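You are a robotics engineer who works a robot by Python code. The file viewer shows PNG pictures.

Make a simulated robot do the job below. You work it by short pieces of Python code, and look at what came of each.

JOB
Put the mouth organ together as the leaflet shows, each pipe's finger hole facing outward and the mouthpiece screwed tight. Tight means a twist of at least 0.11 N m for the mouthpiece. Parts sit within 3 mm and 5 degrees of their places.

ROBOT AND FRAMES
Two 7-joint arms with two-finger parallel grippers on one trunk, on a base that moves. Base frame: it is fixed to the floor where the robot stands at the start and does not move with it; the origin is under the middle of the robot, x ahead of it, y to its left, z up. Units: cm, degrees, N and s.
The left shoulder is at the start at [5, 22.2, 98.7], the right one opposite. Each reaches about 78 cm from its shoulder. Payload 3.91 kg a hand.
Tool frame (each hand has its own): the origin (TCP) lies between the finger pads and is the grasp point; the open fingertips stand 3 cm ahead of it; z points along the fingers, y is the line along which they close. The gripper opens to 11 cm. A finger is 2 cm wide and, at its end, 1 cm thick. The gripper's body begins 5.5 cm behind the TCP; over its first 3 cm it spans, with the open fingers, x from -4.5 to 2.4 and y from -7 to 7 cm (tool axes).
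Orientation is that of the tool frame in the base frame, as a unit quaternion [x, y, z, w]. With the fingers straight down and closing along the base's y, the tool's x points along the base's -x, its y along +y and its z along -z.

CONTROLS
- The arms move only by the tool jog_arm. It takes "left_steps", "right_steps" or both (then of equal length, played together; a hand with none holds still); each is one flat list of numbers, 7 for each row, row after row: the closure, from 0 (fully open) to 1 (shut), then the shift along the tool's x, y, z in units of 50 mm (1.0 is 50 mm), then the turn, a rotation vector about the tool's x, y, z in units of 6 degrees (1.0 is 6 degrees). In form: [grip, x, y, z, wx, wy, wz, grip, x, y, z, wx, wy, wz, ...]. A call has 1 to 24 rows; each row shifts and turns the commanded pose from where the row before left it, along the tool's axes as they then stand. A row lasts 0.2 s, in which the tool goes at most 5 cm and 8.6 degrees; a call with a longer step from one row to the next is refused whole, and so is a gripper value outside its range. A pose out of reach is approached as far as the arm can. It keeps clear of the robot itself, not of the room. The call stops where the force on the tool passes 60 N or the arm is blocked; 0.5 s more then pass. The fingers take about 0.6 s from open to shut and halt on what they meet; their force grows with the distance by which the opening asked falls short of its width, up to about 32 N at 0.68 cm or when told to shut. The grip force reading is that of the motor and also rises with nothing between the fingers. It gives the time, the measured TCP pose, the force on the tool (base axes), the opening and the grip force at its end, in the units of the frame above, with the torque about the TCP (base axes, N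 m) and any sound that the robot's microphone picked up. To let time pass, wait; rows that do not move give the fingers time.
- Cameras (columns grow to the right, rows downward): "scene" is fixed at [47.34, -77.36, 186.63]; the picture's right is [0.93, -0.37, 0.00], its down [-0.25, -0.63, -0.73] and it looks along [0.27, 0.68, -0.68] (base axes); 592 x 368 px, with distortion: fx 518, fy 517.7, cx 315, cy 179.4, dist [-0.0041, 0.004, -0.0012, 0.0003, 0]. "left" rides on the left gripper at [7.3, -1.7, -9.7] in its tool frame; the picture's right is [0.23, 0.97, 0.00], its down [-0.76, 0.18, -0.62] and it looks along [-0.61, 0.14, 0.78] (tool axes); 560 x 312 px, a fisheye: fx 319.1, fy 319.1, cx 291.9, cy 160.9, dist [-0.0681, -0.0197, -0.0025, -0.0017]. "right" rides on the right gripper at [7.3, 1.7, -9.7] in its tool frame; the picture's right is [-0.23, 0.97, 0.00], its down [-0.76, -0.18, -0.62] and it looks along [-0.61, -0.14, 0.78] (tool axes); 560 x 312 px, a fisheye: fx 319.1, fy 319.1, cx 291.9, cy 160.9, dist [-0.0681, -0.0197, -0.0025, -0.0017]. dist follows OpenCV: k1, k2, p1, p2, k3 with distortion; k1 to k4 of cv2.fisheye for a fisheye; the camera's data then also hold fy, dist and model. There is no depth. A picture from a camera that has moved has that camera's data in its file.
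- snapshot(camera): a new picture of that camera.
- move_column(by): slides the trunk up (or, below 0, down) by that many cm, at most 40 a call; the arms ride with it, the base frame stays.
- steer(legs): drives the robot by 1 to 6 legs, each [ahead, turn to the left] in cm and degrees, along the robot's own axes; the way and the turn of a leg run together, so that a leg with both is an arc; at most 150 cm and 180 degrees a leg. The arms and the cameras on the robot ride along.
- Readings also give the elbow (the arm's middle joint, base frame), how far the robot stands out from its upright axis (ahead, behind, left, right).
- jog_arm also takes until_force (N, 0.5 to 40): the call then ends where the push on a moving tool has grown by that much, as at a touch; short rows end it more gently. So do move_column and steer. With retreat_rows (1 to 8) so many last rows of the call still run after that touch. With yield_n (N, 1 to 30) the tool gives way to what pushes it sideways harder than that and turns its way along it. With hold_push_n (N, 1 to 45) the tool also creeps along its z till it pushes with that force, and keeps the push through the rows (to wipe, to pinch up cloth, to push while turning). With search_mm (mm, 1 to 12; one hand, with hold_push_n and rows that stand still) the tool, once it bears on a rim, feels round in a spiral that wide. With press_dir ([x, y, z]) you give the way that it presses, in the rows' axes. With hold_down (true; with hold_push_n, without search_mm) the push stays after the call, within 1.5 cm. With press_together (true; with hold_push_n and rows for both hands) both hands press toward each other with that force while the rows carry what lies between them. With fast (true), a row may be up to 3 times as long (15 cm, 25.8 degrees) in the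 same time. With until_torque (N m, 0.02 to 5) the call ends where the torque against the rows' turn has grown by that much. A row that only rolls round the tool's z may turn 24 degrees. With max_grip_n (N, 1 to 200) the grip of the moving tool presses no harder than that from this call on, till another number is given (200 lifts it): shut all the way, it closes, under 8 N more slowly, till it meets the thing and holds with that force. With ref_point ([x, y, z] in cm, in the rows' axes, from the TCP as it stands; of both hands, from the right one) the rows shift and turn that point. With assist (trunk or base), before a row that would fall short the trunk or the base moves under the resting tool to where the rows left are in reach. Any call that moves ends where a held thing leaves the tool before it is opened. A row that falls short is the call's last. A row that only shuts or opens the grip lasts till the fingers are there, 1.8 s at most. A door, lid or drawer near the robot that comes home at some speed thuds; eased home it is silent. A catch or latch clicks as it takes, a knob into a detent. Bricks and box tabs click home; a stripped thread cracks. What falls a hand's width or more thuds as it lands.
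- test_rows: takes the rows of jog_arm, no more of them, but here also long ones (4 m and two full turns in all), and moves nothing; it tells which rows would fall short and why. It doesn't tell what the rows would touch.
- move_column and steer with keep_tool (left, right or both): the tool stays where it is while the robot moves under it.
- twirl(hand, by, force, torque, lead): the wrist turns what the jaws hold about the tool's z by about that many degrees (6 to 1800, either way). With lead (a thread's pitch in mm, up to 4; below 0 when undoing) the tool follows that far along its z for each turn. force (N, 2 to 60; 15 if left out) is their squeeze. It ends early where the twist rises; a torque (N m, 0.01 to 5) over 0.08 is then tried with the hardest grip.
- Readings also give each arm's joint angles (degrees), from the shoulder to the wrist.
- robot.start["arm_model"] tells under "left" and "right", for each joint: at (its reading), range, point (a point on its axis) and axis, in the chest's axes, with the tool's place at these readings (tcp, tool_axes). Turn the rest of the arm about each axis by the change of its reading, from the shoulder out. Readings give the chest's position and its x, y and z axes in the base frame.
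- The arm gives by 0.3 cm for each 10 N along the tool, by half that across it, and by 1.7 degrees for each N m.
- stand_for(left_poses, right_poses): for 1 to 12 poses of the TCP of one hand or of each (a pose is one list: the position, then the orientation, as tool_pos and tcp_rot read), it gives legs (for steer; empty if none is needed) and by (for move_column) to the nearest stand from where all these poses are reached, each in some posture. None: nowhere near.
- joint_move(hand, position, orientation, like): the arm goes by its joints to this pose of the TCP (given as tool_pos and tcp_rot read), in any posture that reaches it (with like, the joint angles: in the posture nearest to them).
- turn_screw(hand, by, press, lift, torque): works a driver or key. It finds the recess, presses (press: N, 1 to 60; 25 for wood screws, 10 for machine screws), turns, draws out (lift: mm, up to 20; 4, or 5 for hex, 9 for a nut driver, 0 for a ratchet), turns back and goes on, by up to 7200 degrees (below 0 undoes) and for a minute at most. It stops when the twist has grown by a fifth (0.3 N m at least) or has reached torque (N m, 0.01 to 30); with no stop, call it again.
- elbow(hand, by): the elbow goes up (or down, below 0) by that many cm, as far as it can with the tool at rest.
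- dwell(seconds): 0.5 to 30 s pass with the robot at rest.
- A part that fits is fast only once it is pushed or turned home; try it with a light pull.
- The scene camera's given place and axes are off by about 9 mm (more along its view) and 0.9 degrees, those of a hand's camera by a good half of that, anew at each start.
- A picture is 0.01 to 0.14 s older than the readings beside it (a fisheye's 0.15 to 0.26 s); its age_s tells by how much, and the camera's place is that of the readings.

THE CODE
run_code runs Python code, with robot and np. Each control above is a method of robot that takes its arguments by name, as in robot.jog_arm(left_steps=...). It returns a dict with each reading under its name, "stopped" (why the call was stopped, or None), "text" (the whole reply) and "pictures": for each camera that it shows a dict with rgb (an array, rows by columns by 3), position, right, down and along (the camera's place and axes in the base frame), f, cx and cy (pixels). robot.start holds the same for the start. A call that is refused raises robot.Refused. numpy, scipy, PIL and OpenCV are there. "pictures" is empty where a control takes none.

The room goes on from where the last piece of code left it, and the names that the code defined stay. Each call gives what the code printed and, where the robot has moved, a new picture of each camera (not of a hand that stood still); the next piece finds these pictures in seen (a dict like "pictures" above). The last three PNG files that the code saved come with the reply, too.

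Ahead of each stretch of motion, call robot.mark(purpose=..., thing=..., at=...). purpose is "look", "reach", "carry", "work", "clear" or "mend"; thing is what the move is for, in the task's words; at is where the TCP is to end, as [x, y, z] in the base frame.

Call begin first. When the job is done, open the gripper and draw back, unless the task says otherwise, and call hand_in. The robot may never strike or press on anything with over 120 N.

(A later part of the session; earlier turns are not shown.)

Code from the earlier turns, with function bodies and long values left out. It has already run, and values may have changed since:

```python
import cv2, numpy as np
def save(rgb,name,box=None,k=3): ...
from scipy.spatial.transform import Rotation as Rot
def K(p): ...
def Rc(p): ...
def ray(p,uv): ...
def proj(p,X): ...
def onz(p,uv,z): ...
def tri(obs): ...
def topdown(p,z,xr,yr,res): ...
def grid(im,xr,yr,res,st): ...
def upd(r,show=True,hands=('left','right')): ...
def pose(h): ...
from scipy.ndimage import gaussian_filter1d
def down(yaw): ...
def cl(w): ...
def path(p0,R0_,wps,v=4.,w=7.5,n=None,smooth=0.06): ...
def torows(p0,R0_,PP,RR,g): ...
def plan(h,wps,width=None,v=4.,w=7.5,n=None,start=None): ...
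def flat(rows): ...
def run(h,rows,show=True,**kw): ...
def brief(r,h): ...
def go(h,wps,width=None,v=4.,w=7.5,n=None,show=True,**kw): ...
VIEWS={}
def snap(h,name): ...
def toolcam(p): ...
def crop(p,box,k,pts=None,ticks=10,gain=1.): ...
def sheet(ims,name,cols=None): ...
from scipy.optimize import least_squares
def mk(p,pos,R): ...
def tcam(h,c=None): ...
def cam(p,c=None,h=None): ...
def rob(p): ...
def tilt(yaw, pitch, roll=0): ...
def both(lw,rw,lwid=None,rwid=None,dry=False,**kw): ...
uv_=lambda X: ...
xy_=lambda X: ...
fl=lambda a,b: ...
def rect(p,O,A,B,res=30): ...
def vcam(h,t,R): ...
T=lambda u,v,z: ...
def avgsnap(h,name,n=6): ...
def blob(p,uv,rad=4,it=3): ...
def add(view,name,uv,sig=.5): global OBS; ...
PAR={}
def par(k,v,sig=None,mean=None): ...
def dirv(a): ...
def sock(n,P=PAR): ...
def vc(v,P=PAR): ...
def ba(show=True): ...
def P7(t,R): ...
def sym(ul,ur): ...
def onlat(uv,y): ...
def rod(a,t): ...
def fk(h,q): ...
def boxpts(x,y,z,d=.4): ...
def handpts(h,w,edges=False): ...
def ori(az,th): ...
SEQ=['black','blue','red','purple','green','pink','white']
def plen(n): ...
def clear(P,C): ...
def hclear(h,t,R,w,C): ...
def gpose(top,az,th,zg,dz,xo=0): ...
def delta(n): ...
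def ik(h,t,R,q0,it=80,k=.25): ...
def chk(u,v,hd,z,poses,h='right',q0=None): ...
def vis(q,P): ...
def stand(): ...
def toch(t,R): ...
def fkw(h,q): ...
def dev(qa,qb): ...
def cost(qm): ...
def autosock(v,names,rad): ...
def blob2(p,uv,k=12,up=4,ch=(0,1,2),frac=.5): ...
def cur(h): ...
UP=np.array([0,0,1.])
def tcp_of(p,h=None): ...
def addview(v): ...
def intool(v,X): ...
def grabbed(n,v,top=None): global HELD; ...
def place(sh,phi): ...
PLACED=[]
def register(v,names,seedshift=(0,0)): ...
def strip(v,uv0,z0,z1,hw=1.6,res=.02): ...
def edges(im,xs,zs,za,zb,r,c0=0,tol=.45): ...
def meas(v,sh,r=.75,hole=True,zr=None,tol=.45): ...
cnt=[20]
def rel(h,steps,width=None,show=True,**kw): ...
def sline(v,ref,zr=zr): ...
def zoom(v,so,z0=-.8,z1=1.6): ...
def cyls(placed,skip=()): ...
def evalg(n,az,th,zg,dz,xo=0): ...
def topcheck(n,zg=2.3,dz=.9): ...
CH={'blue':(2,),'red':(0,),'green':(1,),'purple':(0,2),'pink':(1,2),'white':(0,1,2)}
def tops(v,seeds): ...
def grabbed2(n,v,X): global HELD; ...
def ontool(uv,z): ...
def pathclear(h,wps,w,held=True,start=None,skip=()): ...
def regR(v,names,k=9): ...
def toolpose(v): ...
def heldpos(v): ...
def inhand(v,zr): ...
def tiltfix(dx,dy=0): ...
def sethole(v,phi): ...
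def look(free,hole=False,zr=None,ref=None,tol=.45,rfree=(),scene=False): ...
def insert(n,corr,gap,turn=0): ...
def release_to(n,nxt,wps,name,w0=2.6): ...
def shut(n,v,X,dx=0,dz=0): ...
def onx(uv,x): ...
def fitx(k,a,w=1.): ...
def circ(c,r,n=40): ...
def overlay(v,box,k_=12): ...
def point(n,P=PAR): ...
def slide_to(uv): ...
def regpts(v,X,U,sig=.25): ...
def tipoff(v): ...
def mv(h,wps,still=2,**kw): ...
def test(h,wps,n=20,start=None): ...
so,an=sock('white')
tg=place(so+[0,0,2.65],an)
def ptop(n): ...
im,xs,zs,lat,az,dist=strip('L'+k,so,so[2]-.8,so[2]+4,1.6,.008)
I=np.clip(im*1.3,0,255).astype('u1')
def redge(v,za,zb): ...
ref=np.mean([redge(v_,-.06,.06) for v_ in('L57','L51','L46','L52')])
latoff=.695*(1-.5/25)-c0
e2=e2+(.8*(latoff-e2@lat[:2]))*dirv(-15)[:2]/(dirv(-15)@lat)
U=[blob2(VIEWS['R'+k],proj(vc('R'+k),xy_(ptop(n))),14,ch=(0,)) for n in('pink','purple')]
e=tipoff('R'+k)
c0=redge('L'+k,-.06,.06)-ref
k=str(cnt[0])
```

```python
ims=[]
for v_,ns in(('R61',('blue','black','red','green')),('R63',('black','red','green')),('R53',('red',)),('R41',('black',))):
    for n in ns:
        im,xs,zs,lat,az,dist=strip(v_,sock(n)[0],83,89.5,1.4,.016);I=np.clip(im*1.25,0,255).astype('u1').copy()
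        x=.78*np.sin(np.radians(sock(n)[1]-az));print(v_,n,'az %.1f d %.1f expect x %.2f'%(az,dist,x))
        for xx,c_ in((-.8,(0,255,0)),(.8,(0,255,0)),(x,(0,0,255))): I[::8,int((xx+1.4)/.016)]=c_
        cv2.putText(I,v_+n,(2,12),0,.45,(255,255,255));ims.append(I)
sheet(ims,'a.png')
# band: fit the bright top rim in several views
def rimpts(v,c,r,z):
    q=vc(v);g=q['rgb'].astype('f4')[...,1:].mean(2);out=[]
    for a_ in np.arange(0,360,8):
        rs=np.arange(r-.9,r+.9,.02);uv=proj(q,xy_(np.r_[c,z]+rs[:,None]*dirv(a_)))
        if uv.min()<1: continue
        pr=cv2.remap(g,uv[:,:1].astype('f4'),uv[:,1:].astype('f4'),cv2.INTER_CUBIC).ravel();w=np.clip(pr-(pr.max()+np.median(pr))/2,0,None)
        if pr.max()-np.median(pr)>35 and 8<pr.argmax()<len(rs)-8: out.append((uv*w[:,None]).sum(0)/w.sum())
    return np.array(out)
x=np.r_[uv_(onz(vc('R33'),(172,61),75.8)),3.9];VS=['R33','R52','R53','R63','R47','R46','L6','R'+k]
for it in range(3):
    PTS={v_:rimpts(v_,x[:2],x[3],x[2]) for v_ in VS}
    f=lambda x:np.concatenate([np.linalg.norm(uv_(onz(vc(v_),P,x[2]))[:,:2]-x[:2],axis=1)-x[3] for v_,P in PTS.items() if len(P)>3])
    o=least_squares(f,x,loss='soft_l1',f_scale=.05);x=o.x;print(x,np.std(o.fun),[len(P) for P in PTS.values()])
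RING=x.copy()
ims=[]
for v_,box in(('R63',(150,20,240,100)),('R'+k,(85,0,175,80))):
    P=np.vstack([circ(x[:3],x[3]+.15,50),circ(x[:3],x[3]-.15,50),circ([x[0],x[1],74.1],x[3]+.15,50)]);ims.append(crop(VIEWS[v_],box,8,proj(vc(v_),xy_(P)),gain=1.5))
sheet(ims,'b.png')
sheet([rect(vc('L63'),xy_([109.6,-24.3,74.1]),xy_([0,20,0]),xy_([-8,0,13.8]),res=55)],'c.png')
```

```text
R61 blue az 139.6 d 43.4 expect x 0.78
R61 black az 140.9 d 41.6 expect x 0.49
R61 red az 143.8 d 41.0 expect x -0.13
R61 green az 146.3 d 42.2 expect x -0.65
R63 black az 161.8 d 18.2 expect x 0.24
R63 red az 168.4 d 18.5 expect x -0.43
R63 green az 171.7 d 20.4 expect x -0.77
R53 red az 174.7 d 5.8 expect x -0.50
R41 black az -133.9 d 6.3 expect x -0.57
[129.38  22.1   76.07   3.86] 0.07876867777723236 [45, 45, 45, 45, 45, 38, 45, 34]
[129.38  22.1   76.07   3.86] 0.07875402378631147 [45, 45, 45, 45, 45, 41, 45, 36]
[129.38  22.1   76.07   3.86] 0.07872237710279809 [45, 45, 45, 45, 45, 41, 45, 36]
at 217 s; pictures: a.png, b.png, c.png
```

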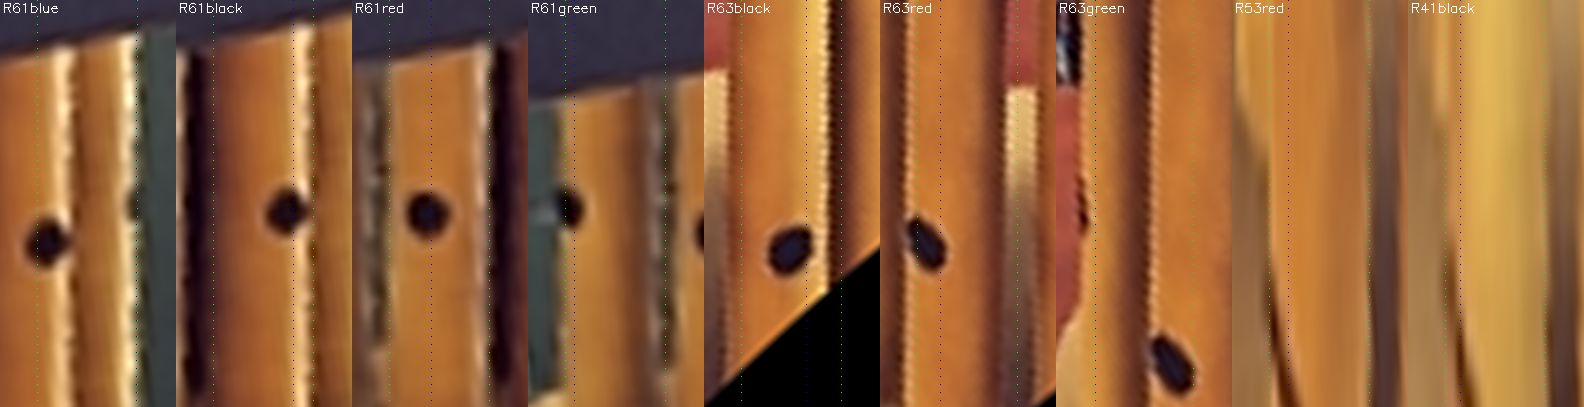

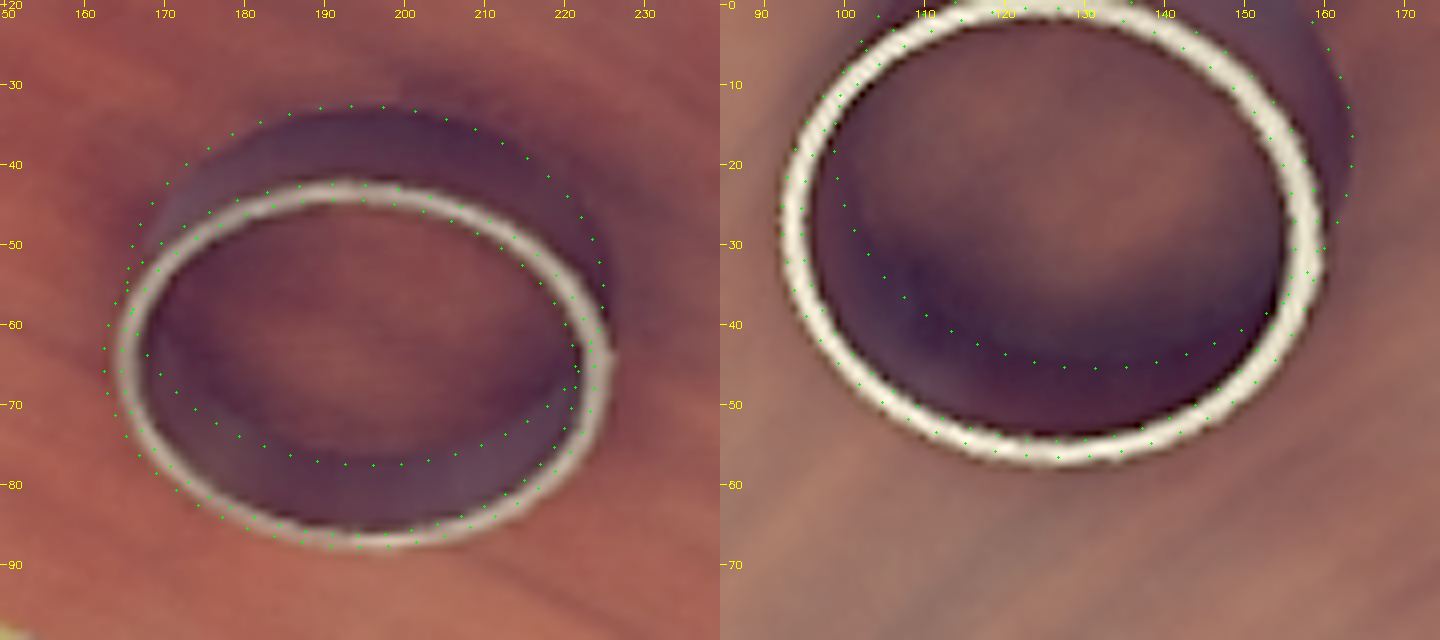

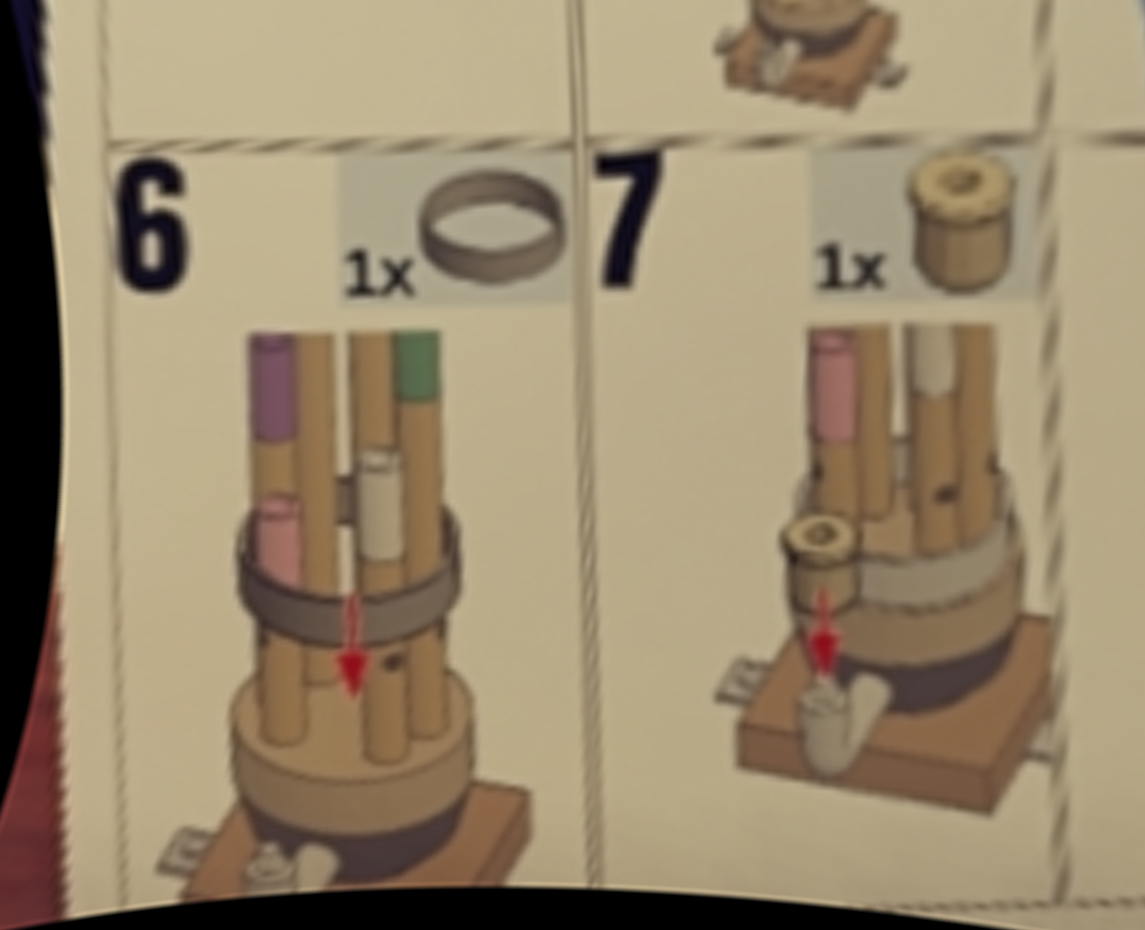

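```python
ZG=2.1
def bpose(c,lean,th=60):
    """c: centre of the band's top rim (table axes)"""
    R=ori(lean+180,-th);return xy_(np.array(c,float)-[0,0,.35])-R.apply([0,0,ZG]),R
cc=PAR['chest'][:3].copy();CC=cyls(SEQ)
for lean in(70,90,110,130):
    ps=[bpose(RING[:3],lean),bpose(cc+[0,0,32],lean),bpose(cc+[0,0,18],lean),bpose(cc+[0,0,2],lean)]
    print(lean,hclear('right',*ps[0],10,CC),hclear('right',*ps[3],9,CC))
    for r in chk(*stand(),ps): print('   ',None if r is None else r[0].round())
```

```text
70 [(0.4, 'table'), (1.62, 'table')] [(0.33, 'chest'), (1.39, 'green')]
    [  4.  78. -83. 116. -95. -35. -42.]
    None
    None
    [ -19.   22.  -10.  124. -142.   43.  -24.]
90 [(0.4, 'table'), (1.62, 'table')] [(0.33, 'chest'), (1.2, 'green')]
    [ -38.   70.  -22.  108.  -10.   22. -141.]
    [ 90.  78. -75. 135. -81.  41.   2.]
    [  61.   77.  -78.  134. -106.   23.    1.]
    [  23.   63.  -62.  115. -107.   13.  -25.]
110 [(0.4, 'table'), (1.62, 'table')] [(0.33, 'chest'), (1.5, 'red')]
    [   5.   77.  -63.  100.  -17.   37. -137.]
    [ 88.  73. -74. 121. -51.  50. -37.]
    [ 64.  73. -77. 120. -57.  37. -55.]
    [ 39.  61. -74. 103. -52.  30. -83.]
130 [(0.4, 'table'), (1.62, 'table')] [(0.33, 'chest'), (1.18, 'red')]
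    [  21.   71.  -70.   91.  -36.   55. -127.]
    [ 88.  64. -76. 106. -37.  67. -60.]
    [ 67.  64. -76. 105. -44.  59. -75.]
    [ 46.  53. -74.  89. -49.  55. -95.]
at 217 s; pictures: none, as the robot has not moved
```

```python
t,R=cur('right');zt=R.apply([0,0,1.]);PLACED.append('white')
LEAN=110;g=bpose(RING[:3],LEAN)
w1=[(t-4*zt,R)];w2=[(T(130.5,9,102),ori(-12,12)),(T(131,16,101),ori(-20,-8))];w3=[(T(130,22,94),ori(-45,-35)),(g[0]+9*UP,ori(-65,-56)),(g[0]+3.5*UP,g[1])]
c1=pathclear('right',w1+w2,2.6,held=False);c2=pathclear('right',w3,10.5,held=False,start=w2[-1])
r=test('right',w1+w2+w3+[g],n=24)
if c1>.3 and c2>1.5 and 'every row' in r['text']:
    robot.mark(purpose='clear',thing='white pipe',at=list(w1[0][0]))
    run('right',[[cl(2.0),0,0,0,0,0,0],[cl(2.6),0,0,0,0,0,0]]+plan('right',w1,width=2.6,v=2,start=(t,R)),show=False)
    robot.mark(purpose='reach',thing='band',at=list(w3[-1][0]))
    rows=plan('right',w2+w3,width=10.3,v=3,w=7.5,start=cur('right'))
    for i in range(6): rows[i][0]=cl(2.6)
    run('right',rows+[[cl(10.3),0,0,0,0,0,0]]*2)
    cnt[0]+=1;k=str(cnt[0]);avgsnap('right','R'+k,3);addview('R'+k)
    sheet([crop(VIEWS['R'+k],(150,0,450,220),4,proj(vc('R'+k),xy_(circ(RING[:3],RING[3],60))),gain=1.2)],'a.png')
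else: PLACED.pop()
```

```text
clearance fingers/body/pipe [(0.45, 'white'), (2.01, 'red'), (9, None)]
clearance fingers/body/pipe [(3.71, 'green'), (4.6, 'red'), (9, None)]
every row is in reach
time: 222.5
right_tool_pos: [121.33, 49.13, 80.21]
right_tcp_rot: [0.757, -0.423, 0.437, 0.241]
right_ft_force: [-0.5, 0.0, 1.0]
right_mean force: [-0.41, -0.18, 0.0]
right_ft_torque: [-0.03, 0.01, 0.01]
right_grip_width: 10.26
right_grip_force: 0.1
right_joint angles: [61.2, 82.2, -123.2, 106.7, -0.5, 34.5, -146.5]
right_elbow: [114.44, 78.3, 113.97]
right joints allow a turn about the tool's z of: [320.0, -30.0]
robot x, y, heading: [157.33, 48.67, -135.4]
chest position: [157.56, 48.5, 117.79]
stops so far: 2
noise 2.1549380401341636
at 223 s; pictures: scene, right, a.png
```

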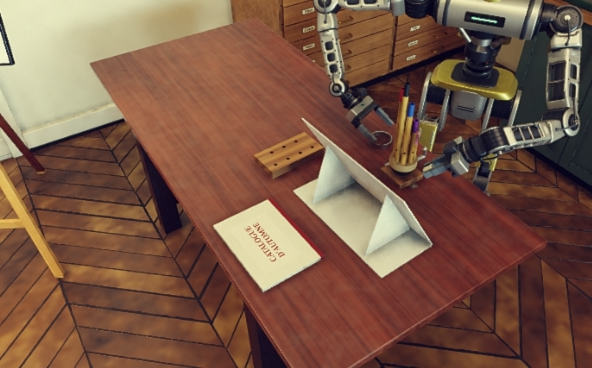

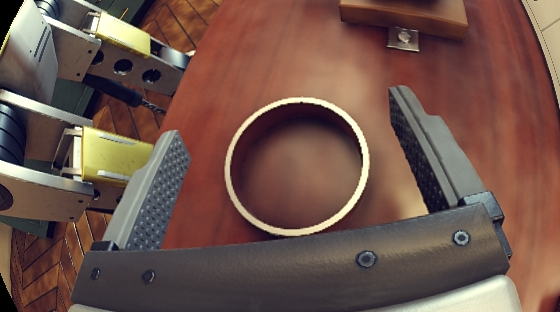

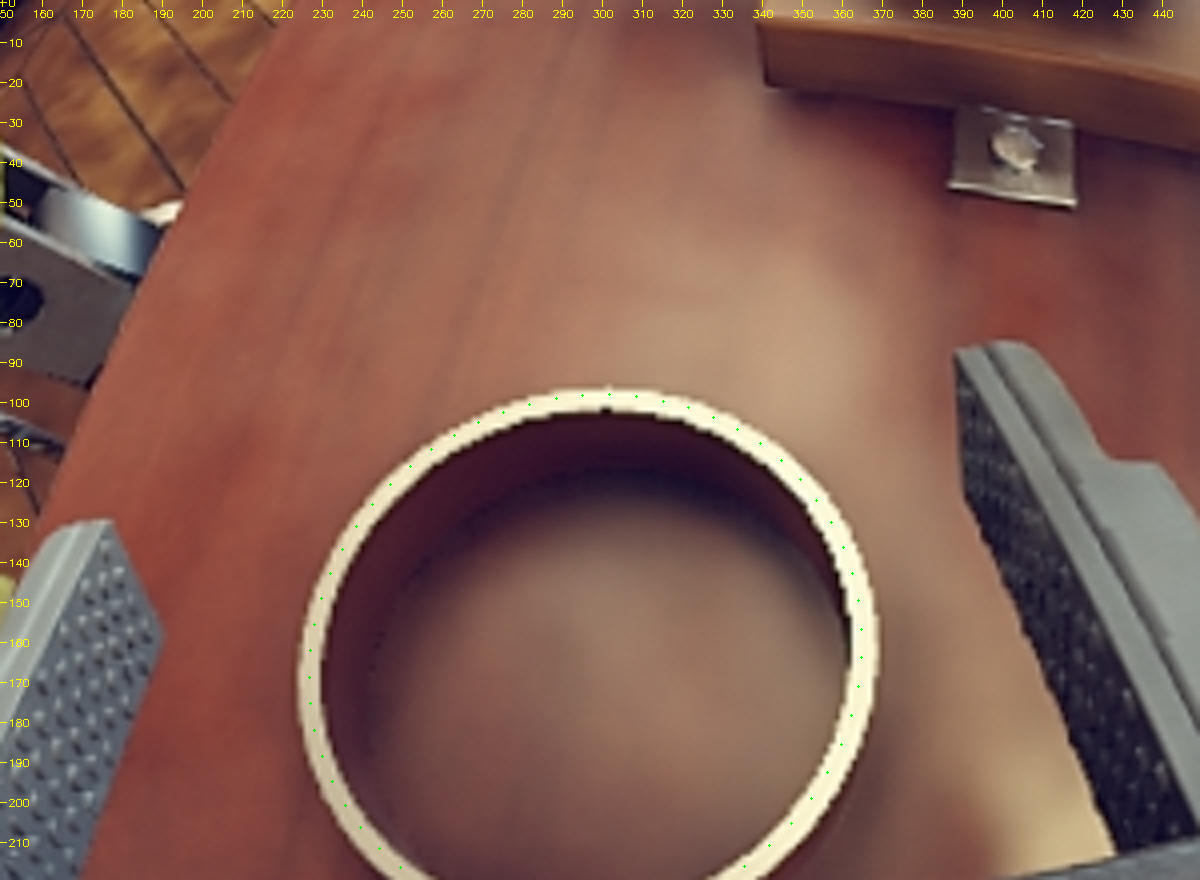

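```python
def ringfit(v,c,z):
    P=rimpts(v,c[:2],RING[3],z);Q=uv_(onz(vc(v),P,z))[:,:2]
    o=least_squares(lambda x:np.linalg.norm(Q-x[:2],axis=1)-x[2],np.r_[c[:2],3.86],loss='cauchy',f_scale=.02);print('ring',o.x,len(P),np.median(np.abs(o.fun)));return o.x
x=ringfit('R'+k,RING,RING[2]);g=bpose(np.r_[x[:2],RING[2]],LEAN)
robot.mark(purpose='reach',thing='band',at=list(g[0]))
r=mv('right',[g],width=9.2,v=1.,start=toolpose('R'+k),until_force=5,still=1)
cnt[0]+=1;k=str(cnt[0]);avgsnap('right','R'+k,3);addview('R'+k);x=ringfit('R'+k,RING,RING[2]);X=intool('R'+k,np.r_[x[:2],RING[2]]);print(X)
if not r['stopped'] and abs(X[1])<.3:
    r=run('right',[[cl(8.6),0,X[1]/5,0,0,0,0],[1,0,0,0,0,0,0]],max_grip_n=25)
    cnt[0]+=1;k=str(cnt[0]);avgsnap('right','R'+k,3);addview('R'+k);x=ringfit('R'+k,RING,RING[2]);X=intool('R'+k,np.r_[x[:2],RING[2]]);print(k,X)
sheet([crop(VIEWS['R'+k],(150,30,420,250),4,gain=1.2)],'a.png')
```

```text
ring [129.34  22.16   3.86] 45 0.004790103339194385
time: 224.5
right_tool_pos: [121.3, 49.36, 76.76]
right_tcp_rot: [0.756, -0.421, 0.437, 0.246]
right_ft_force: [-0.3, -0.3, 0.4]
right_ft_torque: [0.01, 0.0, 0.0]
right_grip_width: 9.16
right_grip_force: 0.1
right_joint angles: [49.0, 76.7, -115.2, 99.5, 5.5, 36.2, -154.2]
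right_elbow: [114.02, 77.13, 111.88]
right joints allow a turn about the tool's z of: [340.0, -20.0]
robot x, y, heading: [157.33, 48.67, -135.4]
chest position: [157.55, 48.5, 117.84]
stops so far: 2
noise 3.3303236572159816
ring [129.25  22.21   3.86] 45 0.0049095447384686075
[0.3  0.12 1.89]
time: 225.3
right_tool_pos: [121.25, 49.11, 76.72]
right_tcp_rot: [0.756, -0.42, 0.438, 0.245]
right_ft_force: [0.8, -0.3, -0.7]
right_ft_torque: [0.0, 0.0, -0.01]
right_grip_width: 7.94
right_grip_force: 24.1
right_joint angles: [49.1, 76.6, -115.2, 99.3, 5.3, 36.3, -153.9]
right_elbow: [114.02, 77.13, 111.88]
right joints allow a turn about the tool's z of: [340.0, -20.0]
robot x, y, heading: [157.33, 48.66, -135.4]
chest position: [157.55, 48.5, 117.84]
stops so far: 2
noise 2.072216210472539
ring [129.28  22.03   3.86] 44 0.004839843581537107
69 [0.32 0.01 1.96]
at 225 s; pictures: scene, right, a.png
```

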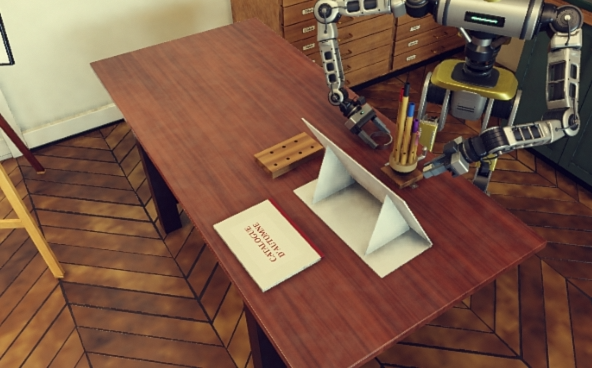

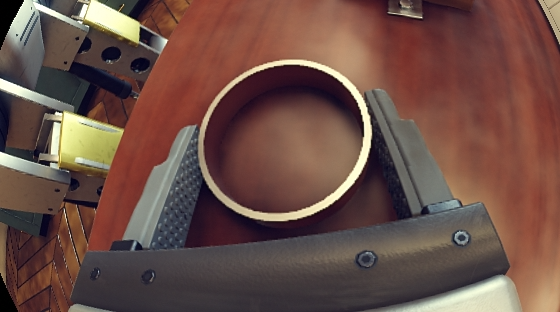

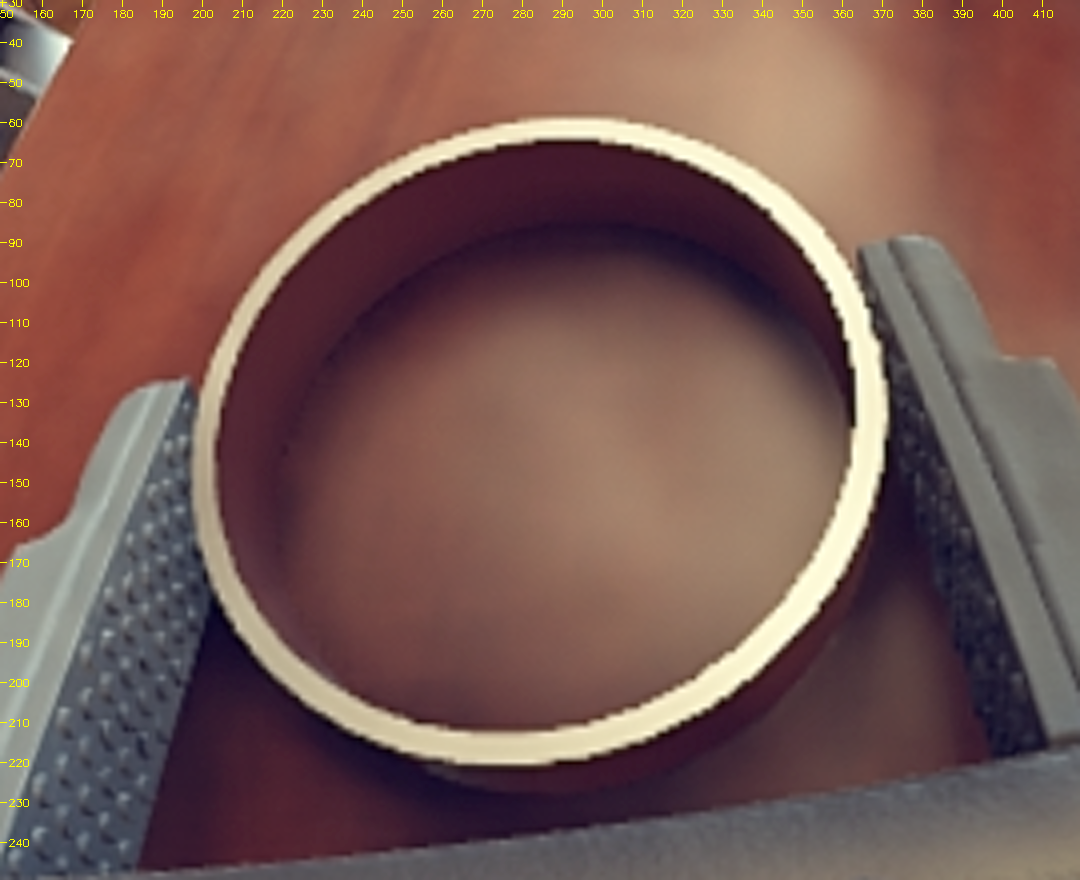

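```python
c0=np.r_[x[:2],RING[2]];BAND=dict(c=X.copy(),ax=intool('R'+k,c0+UP)-X)
def bplace(c,lean=LEAN):
    R=ori(lean+180,-60);a=R.apply(BAND['ax']);R=Rot.from_rotvec(np.cross(a,UP))*R
    return xy_(np.array(c,float))-R.apply(BAND['c']),R
wps=[bplace(c0+[0,0,4]),bplace((127.5,19,98)),bplace((126.5,16,112)),bplace((125.5,12.5,114.8)),bplace(cc+[.3,2,32.6]),bplace(cc+[-.2,0,30.9])]
if pathclear('right',wps,8,held=False)>.2 and 'every row' in test('right',wps+[bplace(cc+[0,0,2])],n=24)['text']:
    robot.mark(purpose='carry',thing='band',at=list(wps[-1][0]))
    mv('right',wps,v=3)
def bandlook(names):
    cnt[0]+=1;k=str(cnt[0]);v='R'+k;avgsnap('right',v,3);addview(v);U=[];N=[]
    for n in names:
        uv=proj(vc(v),xy_(ptop(n)));d=np.linalg.norm(vc(v)['position']-xy_(ptop(n)));b=blob2(VIEWS[v],uv,int(319*.8/d),ch=CH.get(n,(0,1,2)))
        print(n,uv,b)
        if b is not None and np.linalg.norm(b-uv)<319*.35/d: U.append(b);N.append(n)
    if N: regpts(v,[ptop(n) for n in N],U,.7);print('resid',(proj(vc(v),xy_(np.array([ptop(n) for n in N])))-np.array(U)).round(1).tolist())
    t,R=toolpose(v);c=uv_(t+R.apply(BAND['c']));a=uv_(R.apply(BAND['ax']));print(v,'band top centre - chest',c-cc,'axis',a.round(4).tolist())
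    P=np.vstack([circ(ptop(n),.8,24) for n in SEQ]+[circ(c,3.7,70),circ(c-2*a,3.7,70)])
    sheet([crop(VIEWS[v],(150,10,420,250),4,proj(vc(v),xy_(P)),gain=1.3)],'a.png');return v,c,a
v,c,ax_=bandlook(SEQ)
```

```text
clearance fingers/body/pipe [(0.73, 'table'), (1.91, 'table'), (9, None)]
every row is in reach
time: 229.4
right_tool_pos: [119.31, 31.04, 113.36]
right_tcp_rot: [0.754, -0.425, 0.437, 0.247]
right_ft_force: [0.4, 0.9, -0.5]
right_mean force: [-0.06, -0.42, -0.5]
right_ft_torque: [0.01, 0.0, 0.01]
right_grip_width: 7.94
right_grip_force: 23.8
right_joint angles: [81.1, 73.2, -69.6, 121.2, -53.1, 49.6, -37.9]
right_elbow: [111.69, 73.25, 116.74]
right joints allow a turn about the tool's z of: [220.0, -140.0]
robot x, y, heading: [157.33, 48.67, -135.4]
chest position: [157.56, 48.5, 117.79]
stops so far: 2
noise 1.9132349418505339
black [340.11 162.19] [337.29 163.28]
blue [337.96 163.98] [337.28 163.32]
red [321.99 209.31] [324.37 214.73]
purple [321.68 174.87] [322.5  176.83]
green [302.24 230.58] [299.79 227.73]
pink [307.82 196.11] [306.71 196.48]
white [294.27 227.04] None
regpts [-0.01 -0.08  0.02  0.01  0.02  0.  ]
resid [[2.0, 0.3], [0.1, 1.6], [-3.1, -4.3], [-1.3, -1.2], [1.9, 3.7], [0.7, 0.2]]
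R70 band top centre - chest [-0.23 -0.1  30.83] axis [-0.0009, -0.0011, 1.0]
at 229 s; pictures: scene, right, a.png
```

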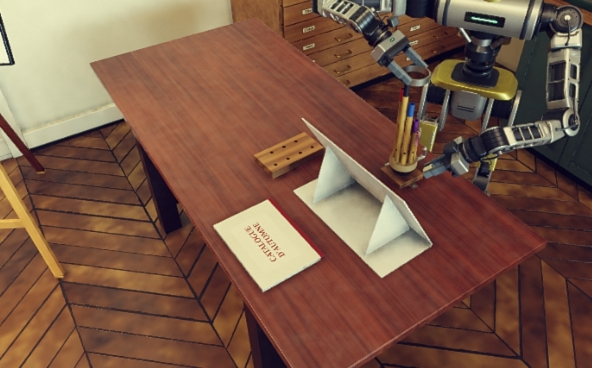

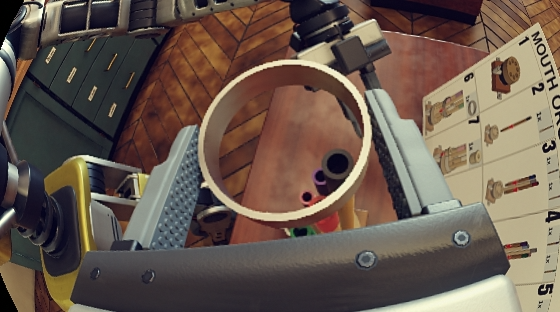

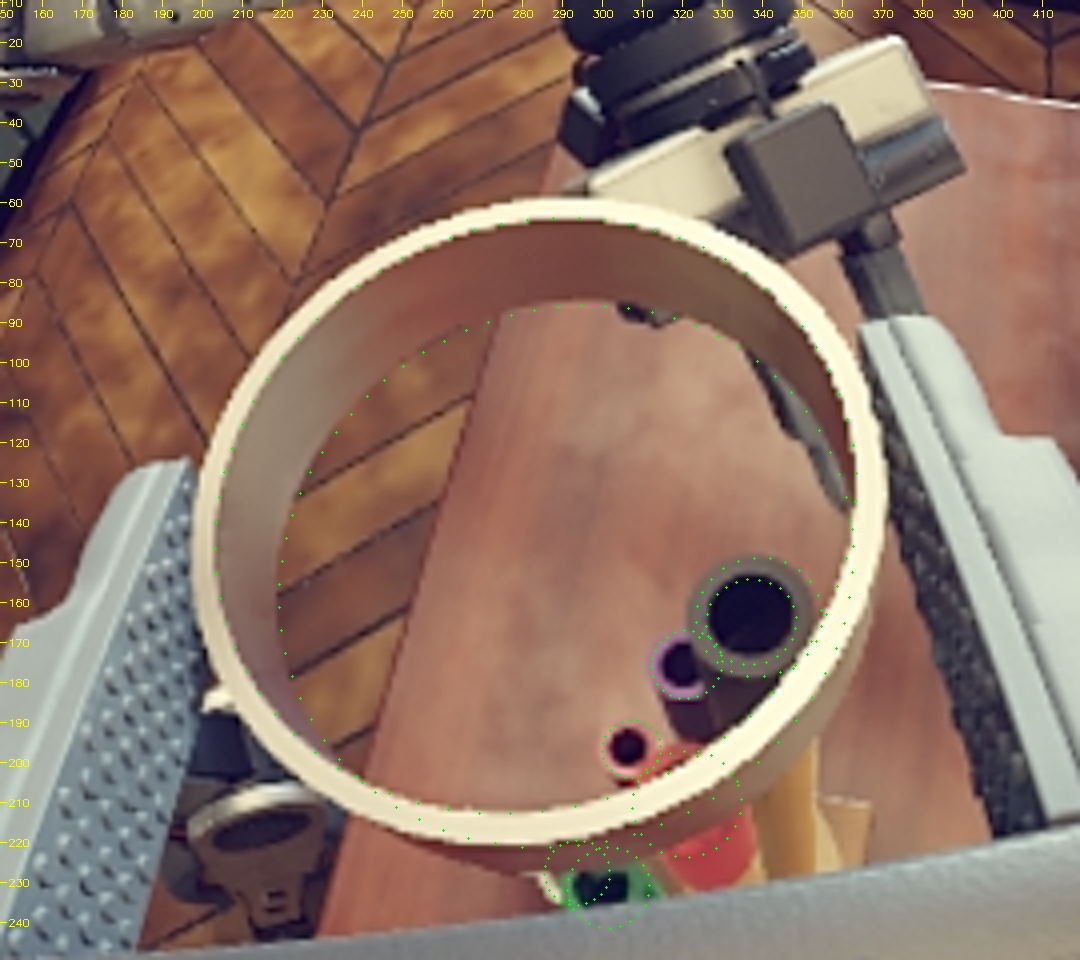

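```python
def bandreg(v,d_):
    N=list(d_);U=np.array([d_[n] for n in N]);regpts(v,[ptop(n) for n in N],U,.5);print('resid',(proj(vc(v),xy_(np.array([ptop(n) for n in N])))-U).round(1).tolist())
    t,R=toolpose(v);c=uv_(t+R.apply(BAND['c']));print(c-cc);return c
c=bandreg(v,dict(black=(337.3,163.3),pink=(306.7,196.5),purple=(320.3,176)))
robot.mark(purpose='carry',thing='band',at=list(bplace(cc+[0,0,2])[0]))
d=cc+[-.15,0.03,21.7]-c
r=rel('right',[[d[0],d[1],-.2]]+[[0,0,(d[2]+.2)/9]]*9+[[0,0,0]],until_force=3)
v,c,ax_=bandlook(['black','red','purple','pink'])
```

```text
regpts [-0.09 -0.09  0.01 -0.03  0.01 -0.01]
resid [[0.4, 0.0], [-0.1, 0.2], [-0.1, -0.4]]
[-0.31 -0.1  30.82]
time: 233.6
right_tool_pos: [119.32, 31.04, 104.22]
right_tcp_rot: [0.754, -0.424, 0.437, 0.246]
right_ft_force: [0.1, 0.7, -1.2]
right_ft_torque: [0.01, -0.03, -0.01]
right_grip_width: 7.94
right_grip_force: 24.0
right_joint angles: [68.2, 74.1, -74.3, 121.7, -55.9, 40.0, -50.3]
right_elbow: [111.66, 73.93, 114.76]
right joints allow a turn about the tool's z of: [230.0, -120.0]
robot x, y, heading: [157.33, 48.66, -135.4]
chest position: [157.55, 48.5, 117.79]
stops so far: 2
noise 2.283812701633444
black [321.79  35.53] [318.97  38.7 ]
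red [294.5  146.16] [296.28 144.48]
purple [307.84 128.95] None
pink [292.68 167.21] None
regpts [-0.08  0.06  0.17  0.02 -0.02 -0.02]
resid [[1.8, -1.2], [-2.1, 1.3]]
R71 band top centre - chest [-0.24  0.15 21.87] axis [-0.002, -0.0022, 1.0]
at 234 s; pictures: scene, right, a.png
```

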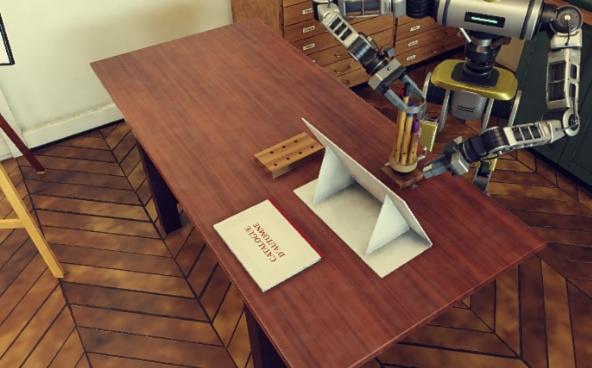

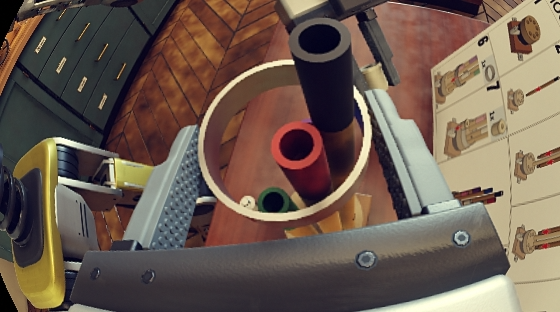

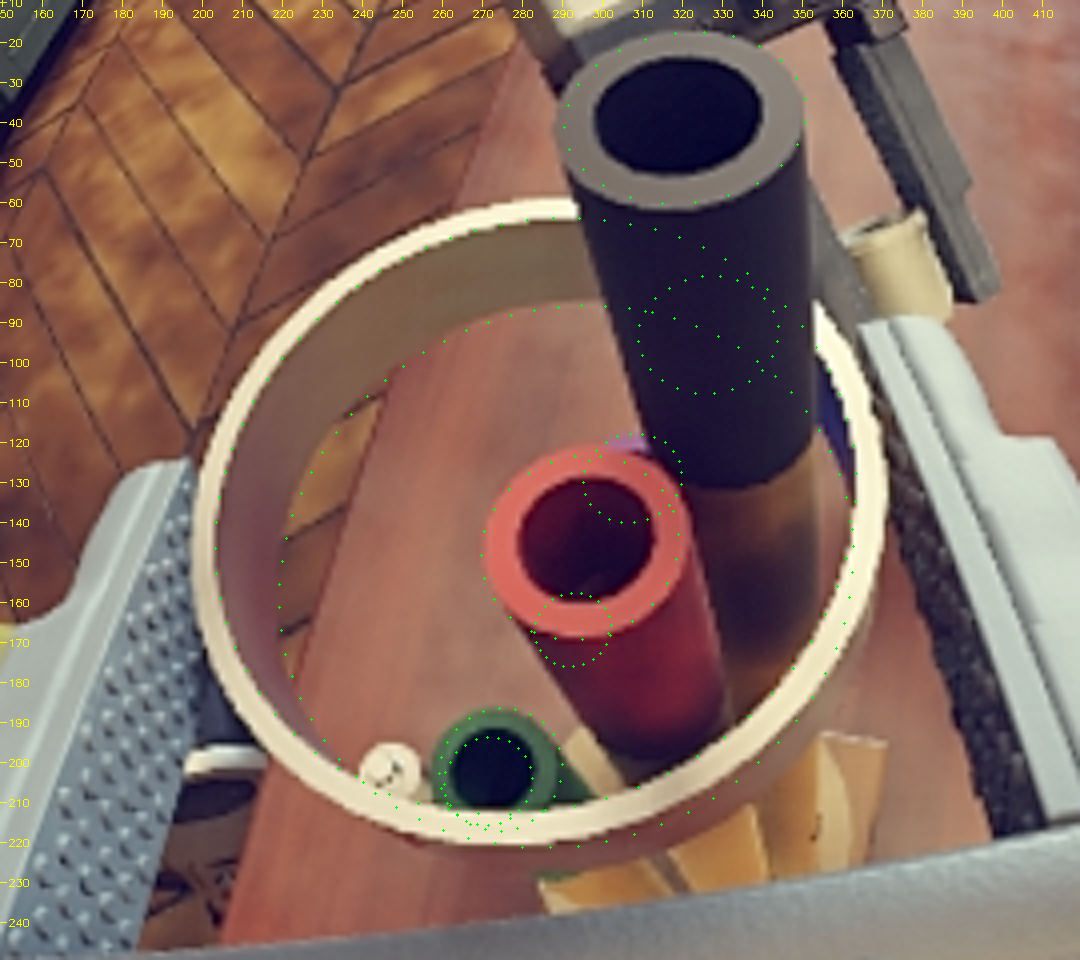

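```python
c=bandreg(v,dict(black=(318.97,38.7),red=(296.28,144.48),green=(272.8,201.6)))
d=cc+[-.03,0.04,15.7]-c;s_=(d[2]+.2)/6
r=rel('right',[[d[0],d[1],-.2],[0,0,s_],[0,0,s_],[0,-.05,s_]]+[[0,0,s_]]*3+[[0,0,0]]*2,until_force=3)
v,c,ax_=bandlook(['green','purple','pink','white'])
```

```text
regpts [-0.1   0.08  0.21  0.    0.02 -0.02]
resid [[1.3, -0.9], [-2.4, 1.0], [1.5, -0.1]]
[-0.26  0.17 21.9 ]
time: 236.8
right_tool_pos: [119.47, 31.05, 97.92]
right_tcp_rot: [0.754, -0.424, 0.437, 0.247]
right_ft_force: [0.0, -0.6, -1.1]
right_mean force: [0.1, -0.07, -0.39]
right_ft_torque: [-0.01, 0.01, 0.01]
right_grip_width: 7.94
right_grip_force: 23.6
right_joint angles: [59.7, 71.9, -76.9, 118.9, -56.8, 34.1, -59.3]
right_elbow: [112.18, 73.72, 112.62]
right joints allow a turn about the tool's z of: [280.0, -120.0]
robot x, y, heading: [157.33, 48.67, -135.4]
chest position: [157.55, 48.5, 117.79]
stops so far: 2
noise 1.43761982323075
green [231.2 160.2] [230.32 160.7 ]
purple [291.18  72.11] None
pink [276.18 135.87] [279.45 131.87]
white [243.35 180.57] None
regpts [ 0.04 -0.   -0.09  0.11 -0.03  0.05]
resid [[1.3, -1.5], [-2.6, 3.1]]
R72 band top centre - chest [ 0.03  0.   15.33] axis [-0.0006, -0.0027, 1.0]
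at 237 s; pictures: scene, right, a.png
```

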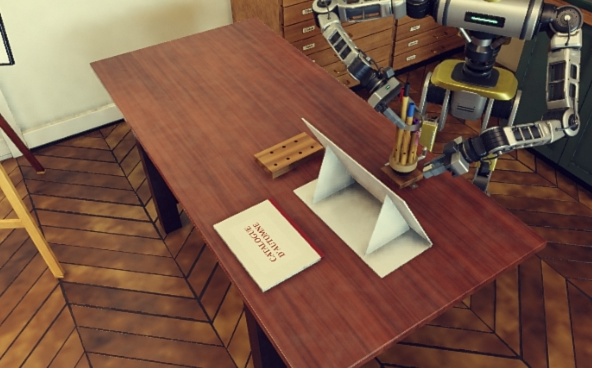

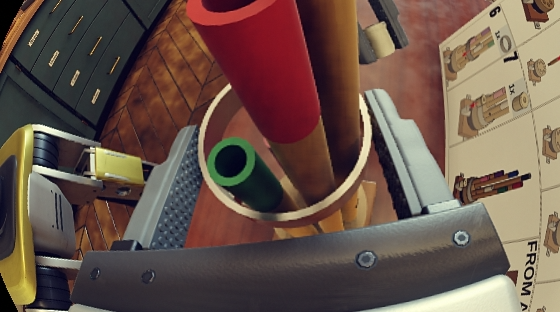

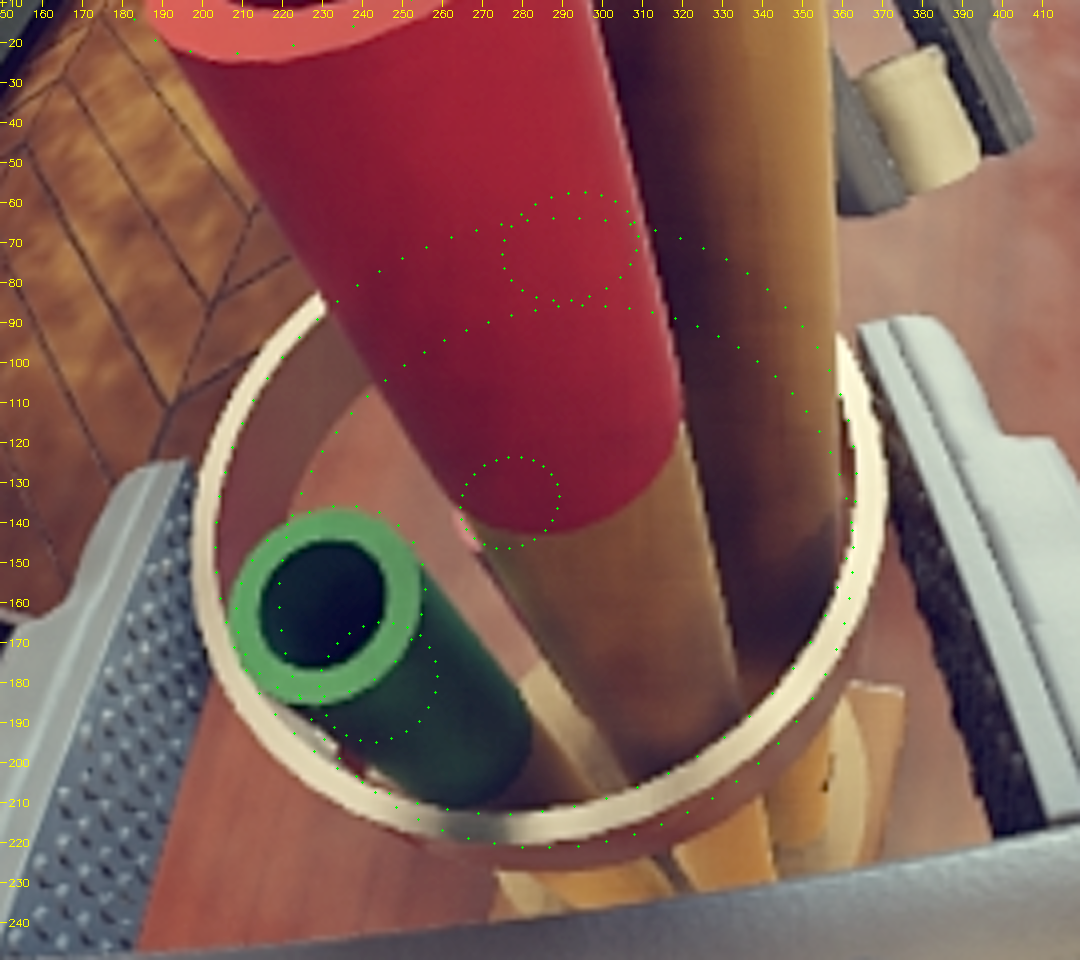

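```python
c=bandreg(v,dict(green=(230.32,160.7)))
d=cc+[.04,0.0,8.]-c;s_=(d[2]+.15)/7
r=rel('right',[[d[0],d[1],-.15]]+[[0,0,s_]]*7+[[0,0,0]]*2,until_force=3)
v,c,ax_=bandlook([]);avgsnap('left','L'+v[1:],4)
sheet([crop(VIEWS['L'+v[1:]],(60,0,220,170),5,gain=1.2)[::-1,::-1]],'b.png')
```

```text
regpts [-0.02 -0.02 -0.   -0.    0.   -0.  ]
resid [[0.0, -0.0]]
[-0.04 -0.03 15.42]
time: 240.6
right_tool_pos: [119.65, 31.13, 90.59]
right_tcp_rot: [0.754, -0.425, 0.435, 0.247]
right_ft_force: [-0.1, -0.6, -1.1]
right_mean force: [-0.26, 0.01, -0.5]
right_ft_torque: [0.0, -0.01, -0.01]
right_grip_width: 7.94
right_grip_force: 24.4
right_joint angles: [51.4, 67.5, -80.3, 111.9, -52.7, 29.0, -73.6]
right_elbow: [112.24, 72.3, 110.04]
right joints allow a turn about the tool's z of: [310.0, -110.0]
robot x, y, heading: [157.33, 48.66, -135.4]
chest position: [157.55, 48.5, 117.81]
stops so far: 2
noise 3.1650551833108413
R73 band top centre - chest [ 0.13 -0.04  8.09] axis [-0.0001, -0.0029, 1.0]
noise 3.785169368618002
at 241 s; pictures: scene, right, a.png, b.png
```

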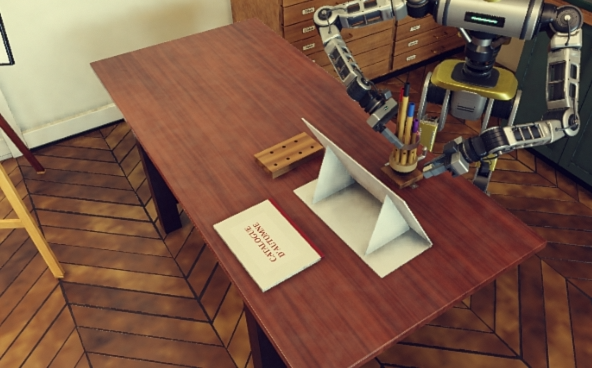

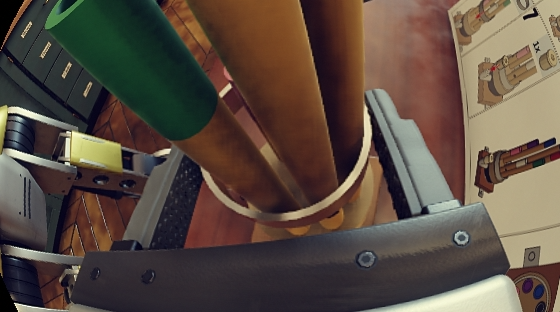

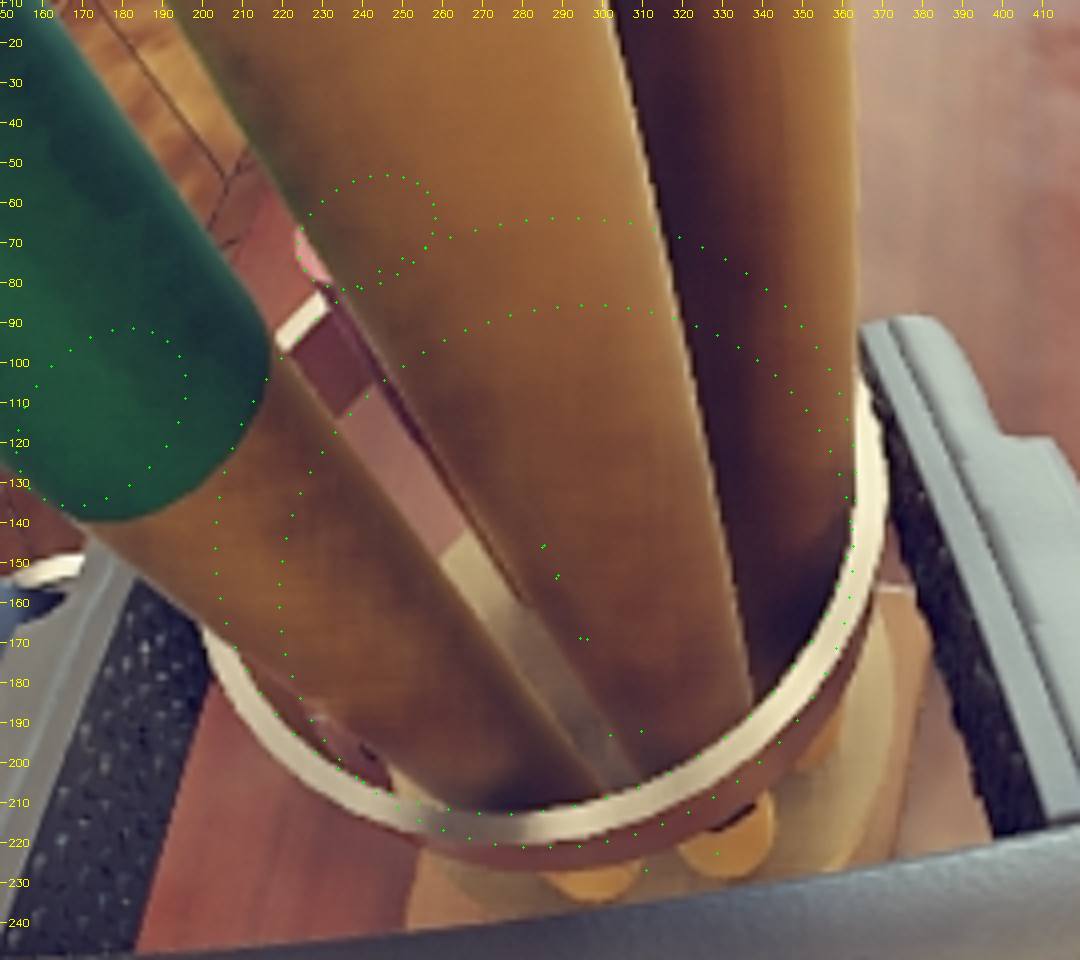

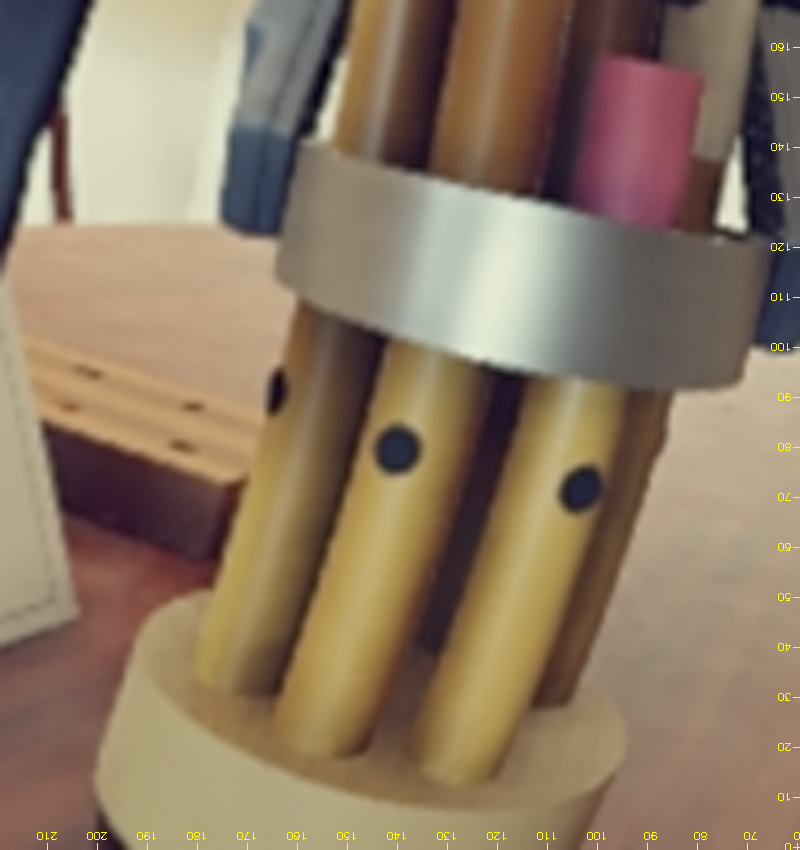

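```python
r=rel('right',[[-.08,.02,-.5]]+[[0,0,-1.]]*5+[[0,0,-.25]]*6,until_force=8)
v,c,ax_=bandlook([]);avgsnap('left','L'+v[1:],4)
sheet([crop(VIEWS['L'+v[1:]],(60,0,220,170),5,gain=1.2)[::-1,::-1]],'b.png')
```

```text
time: 244.3
right_tool_pos: [119.5, 31.03, 84.67]
right_tcp_rot: [0.754, -0.424, 0.436, 0.247]
right_ft_force: [0.4, 0.2, 0.4]
right_ft_torque: [-0.07, 0.01, 0.0]
right_grip_width: 7.94
right_grip_force: 23.7
right_joint angles: [42.2, 61.8, -77.6, 103.0, -48.6, 28.5, -85.6]
right_elbow: [112.85, 71.11, 106.17]
right joints allow a turn about the tool's z of: [330.0, -100.0]
robot x, y, heading: [157.33, 48.66, -135.4]
chest position: [157.56, 48.51, 117.8]
stops so far: 2
stopped in row 11 (right hand): the force on the tool changed by as much as was asked; the commanded pose now lies on the row's line, as far along as the tool got
noise 5.389407331831099
R74 band top centre - chest [-0.04 -0.11  2.1 ] axis [0.0002, -0.0012, 1.0]
noise 6.343455573475153
at 244 s; pictures: scene, right, a.png, b.png
```

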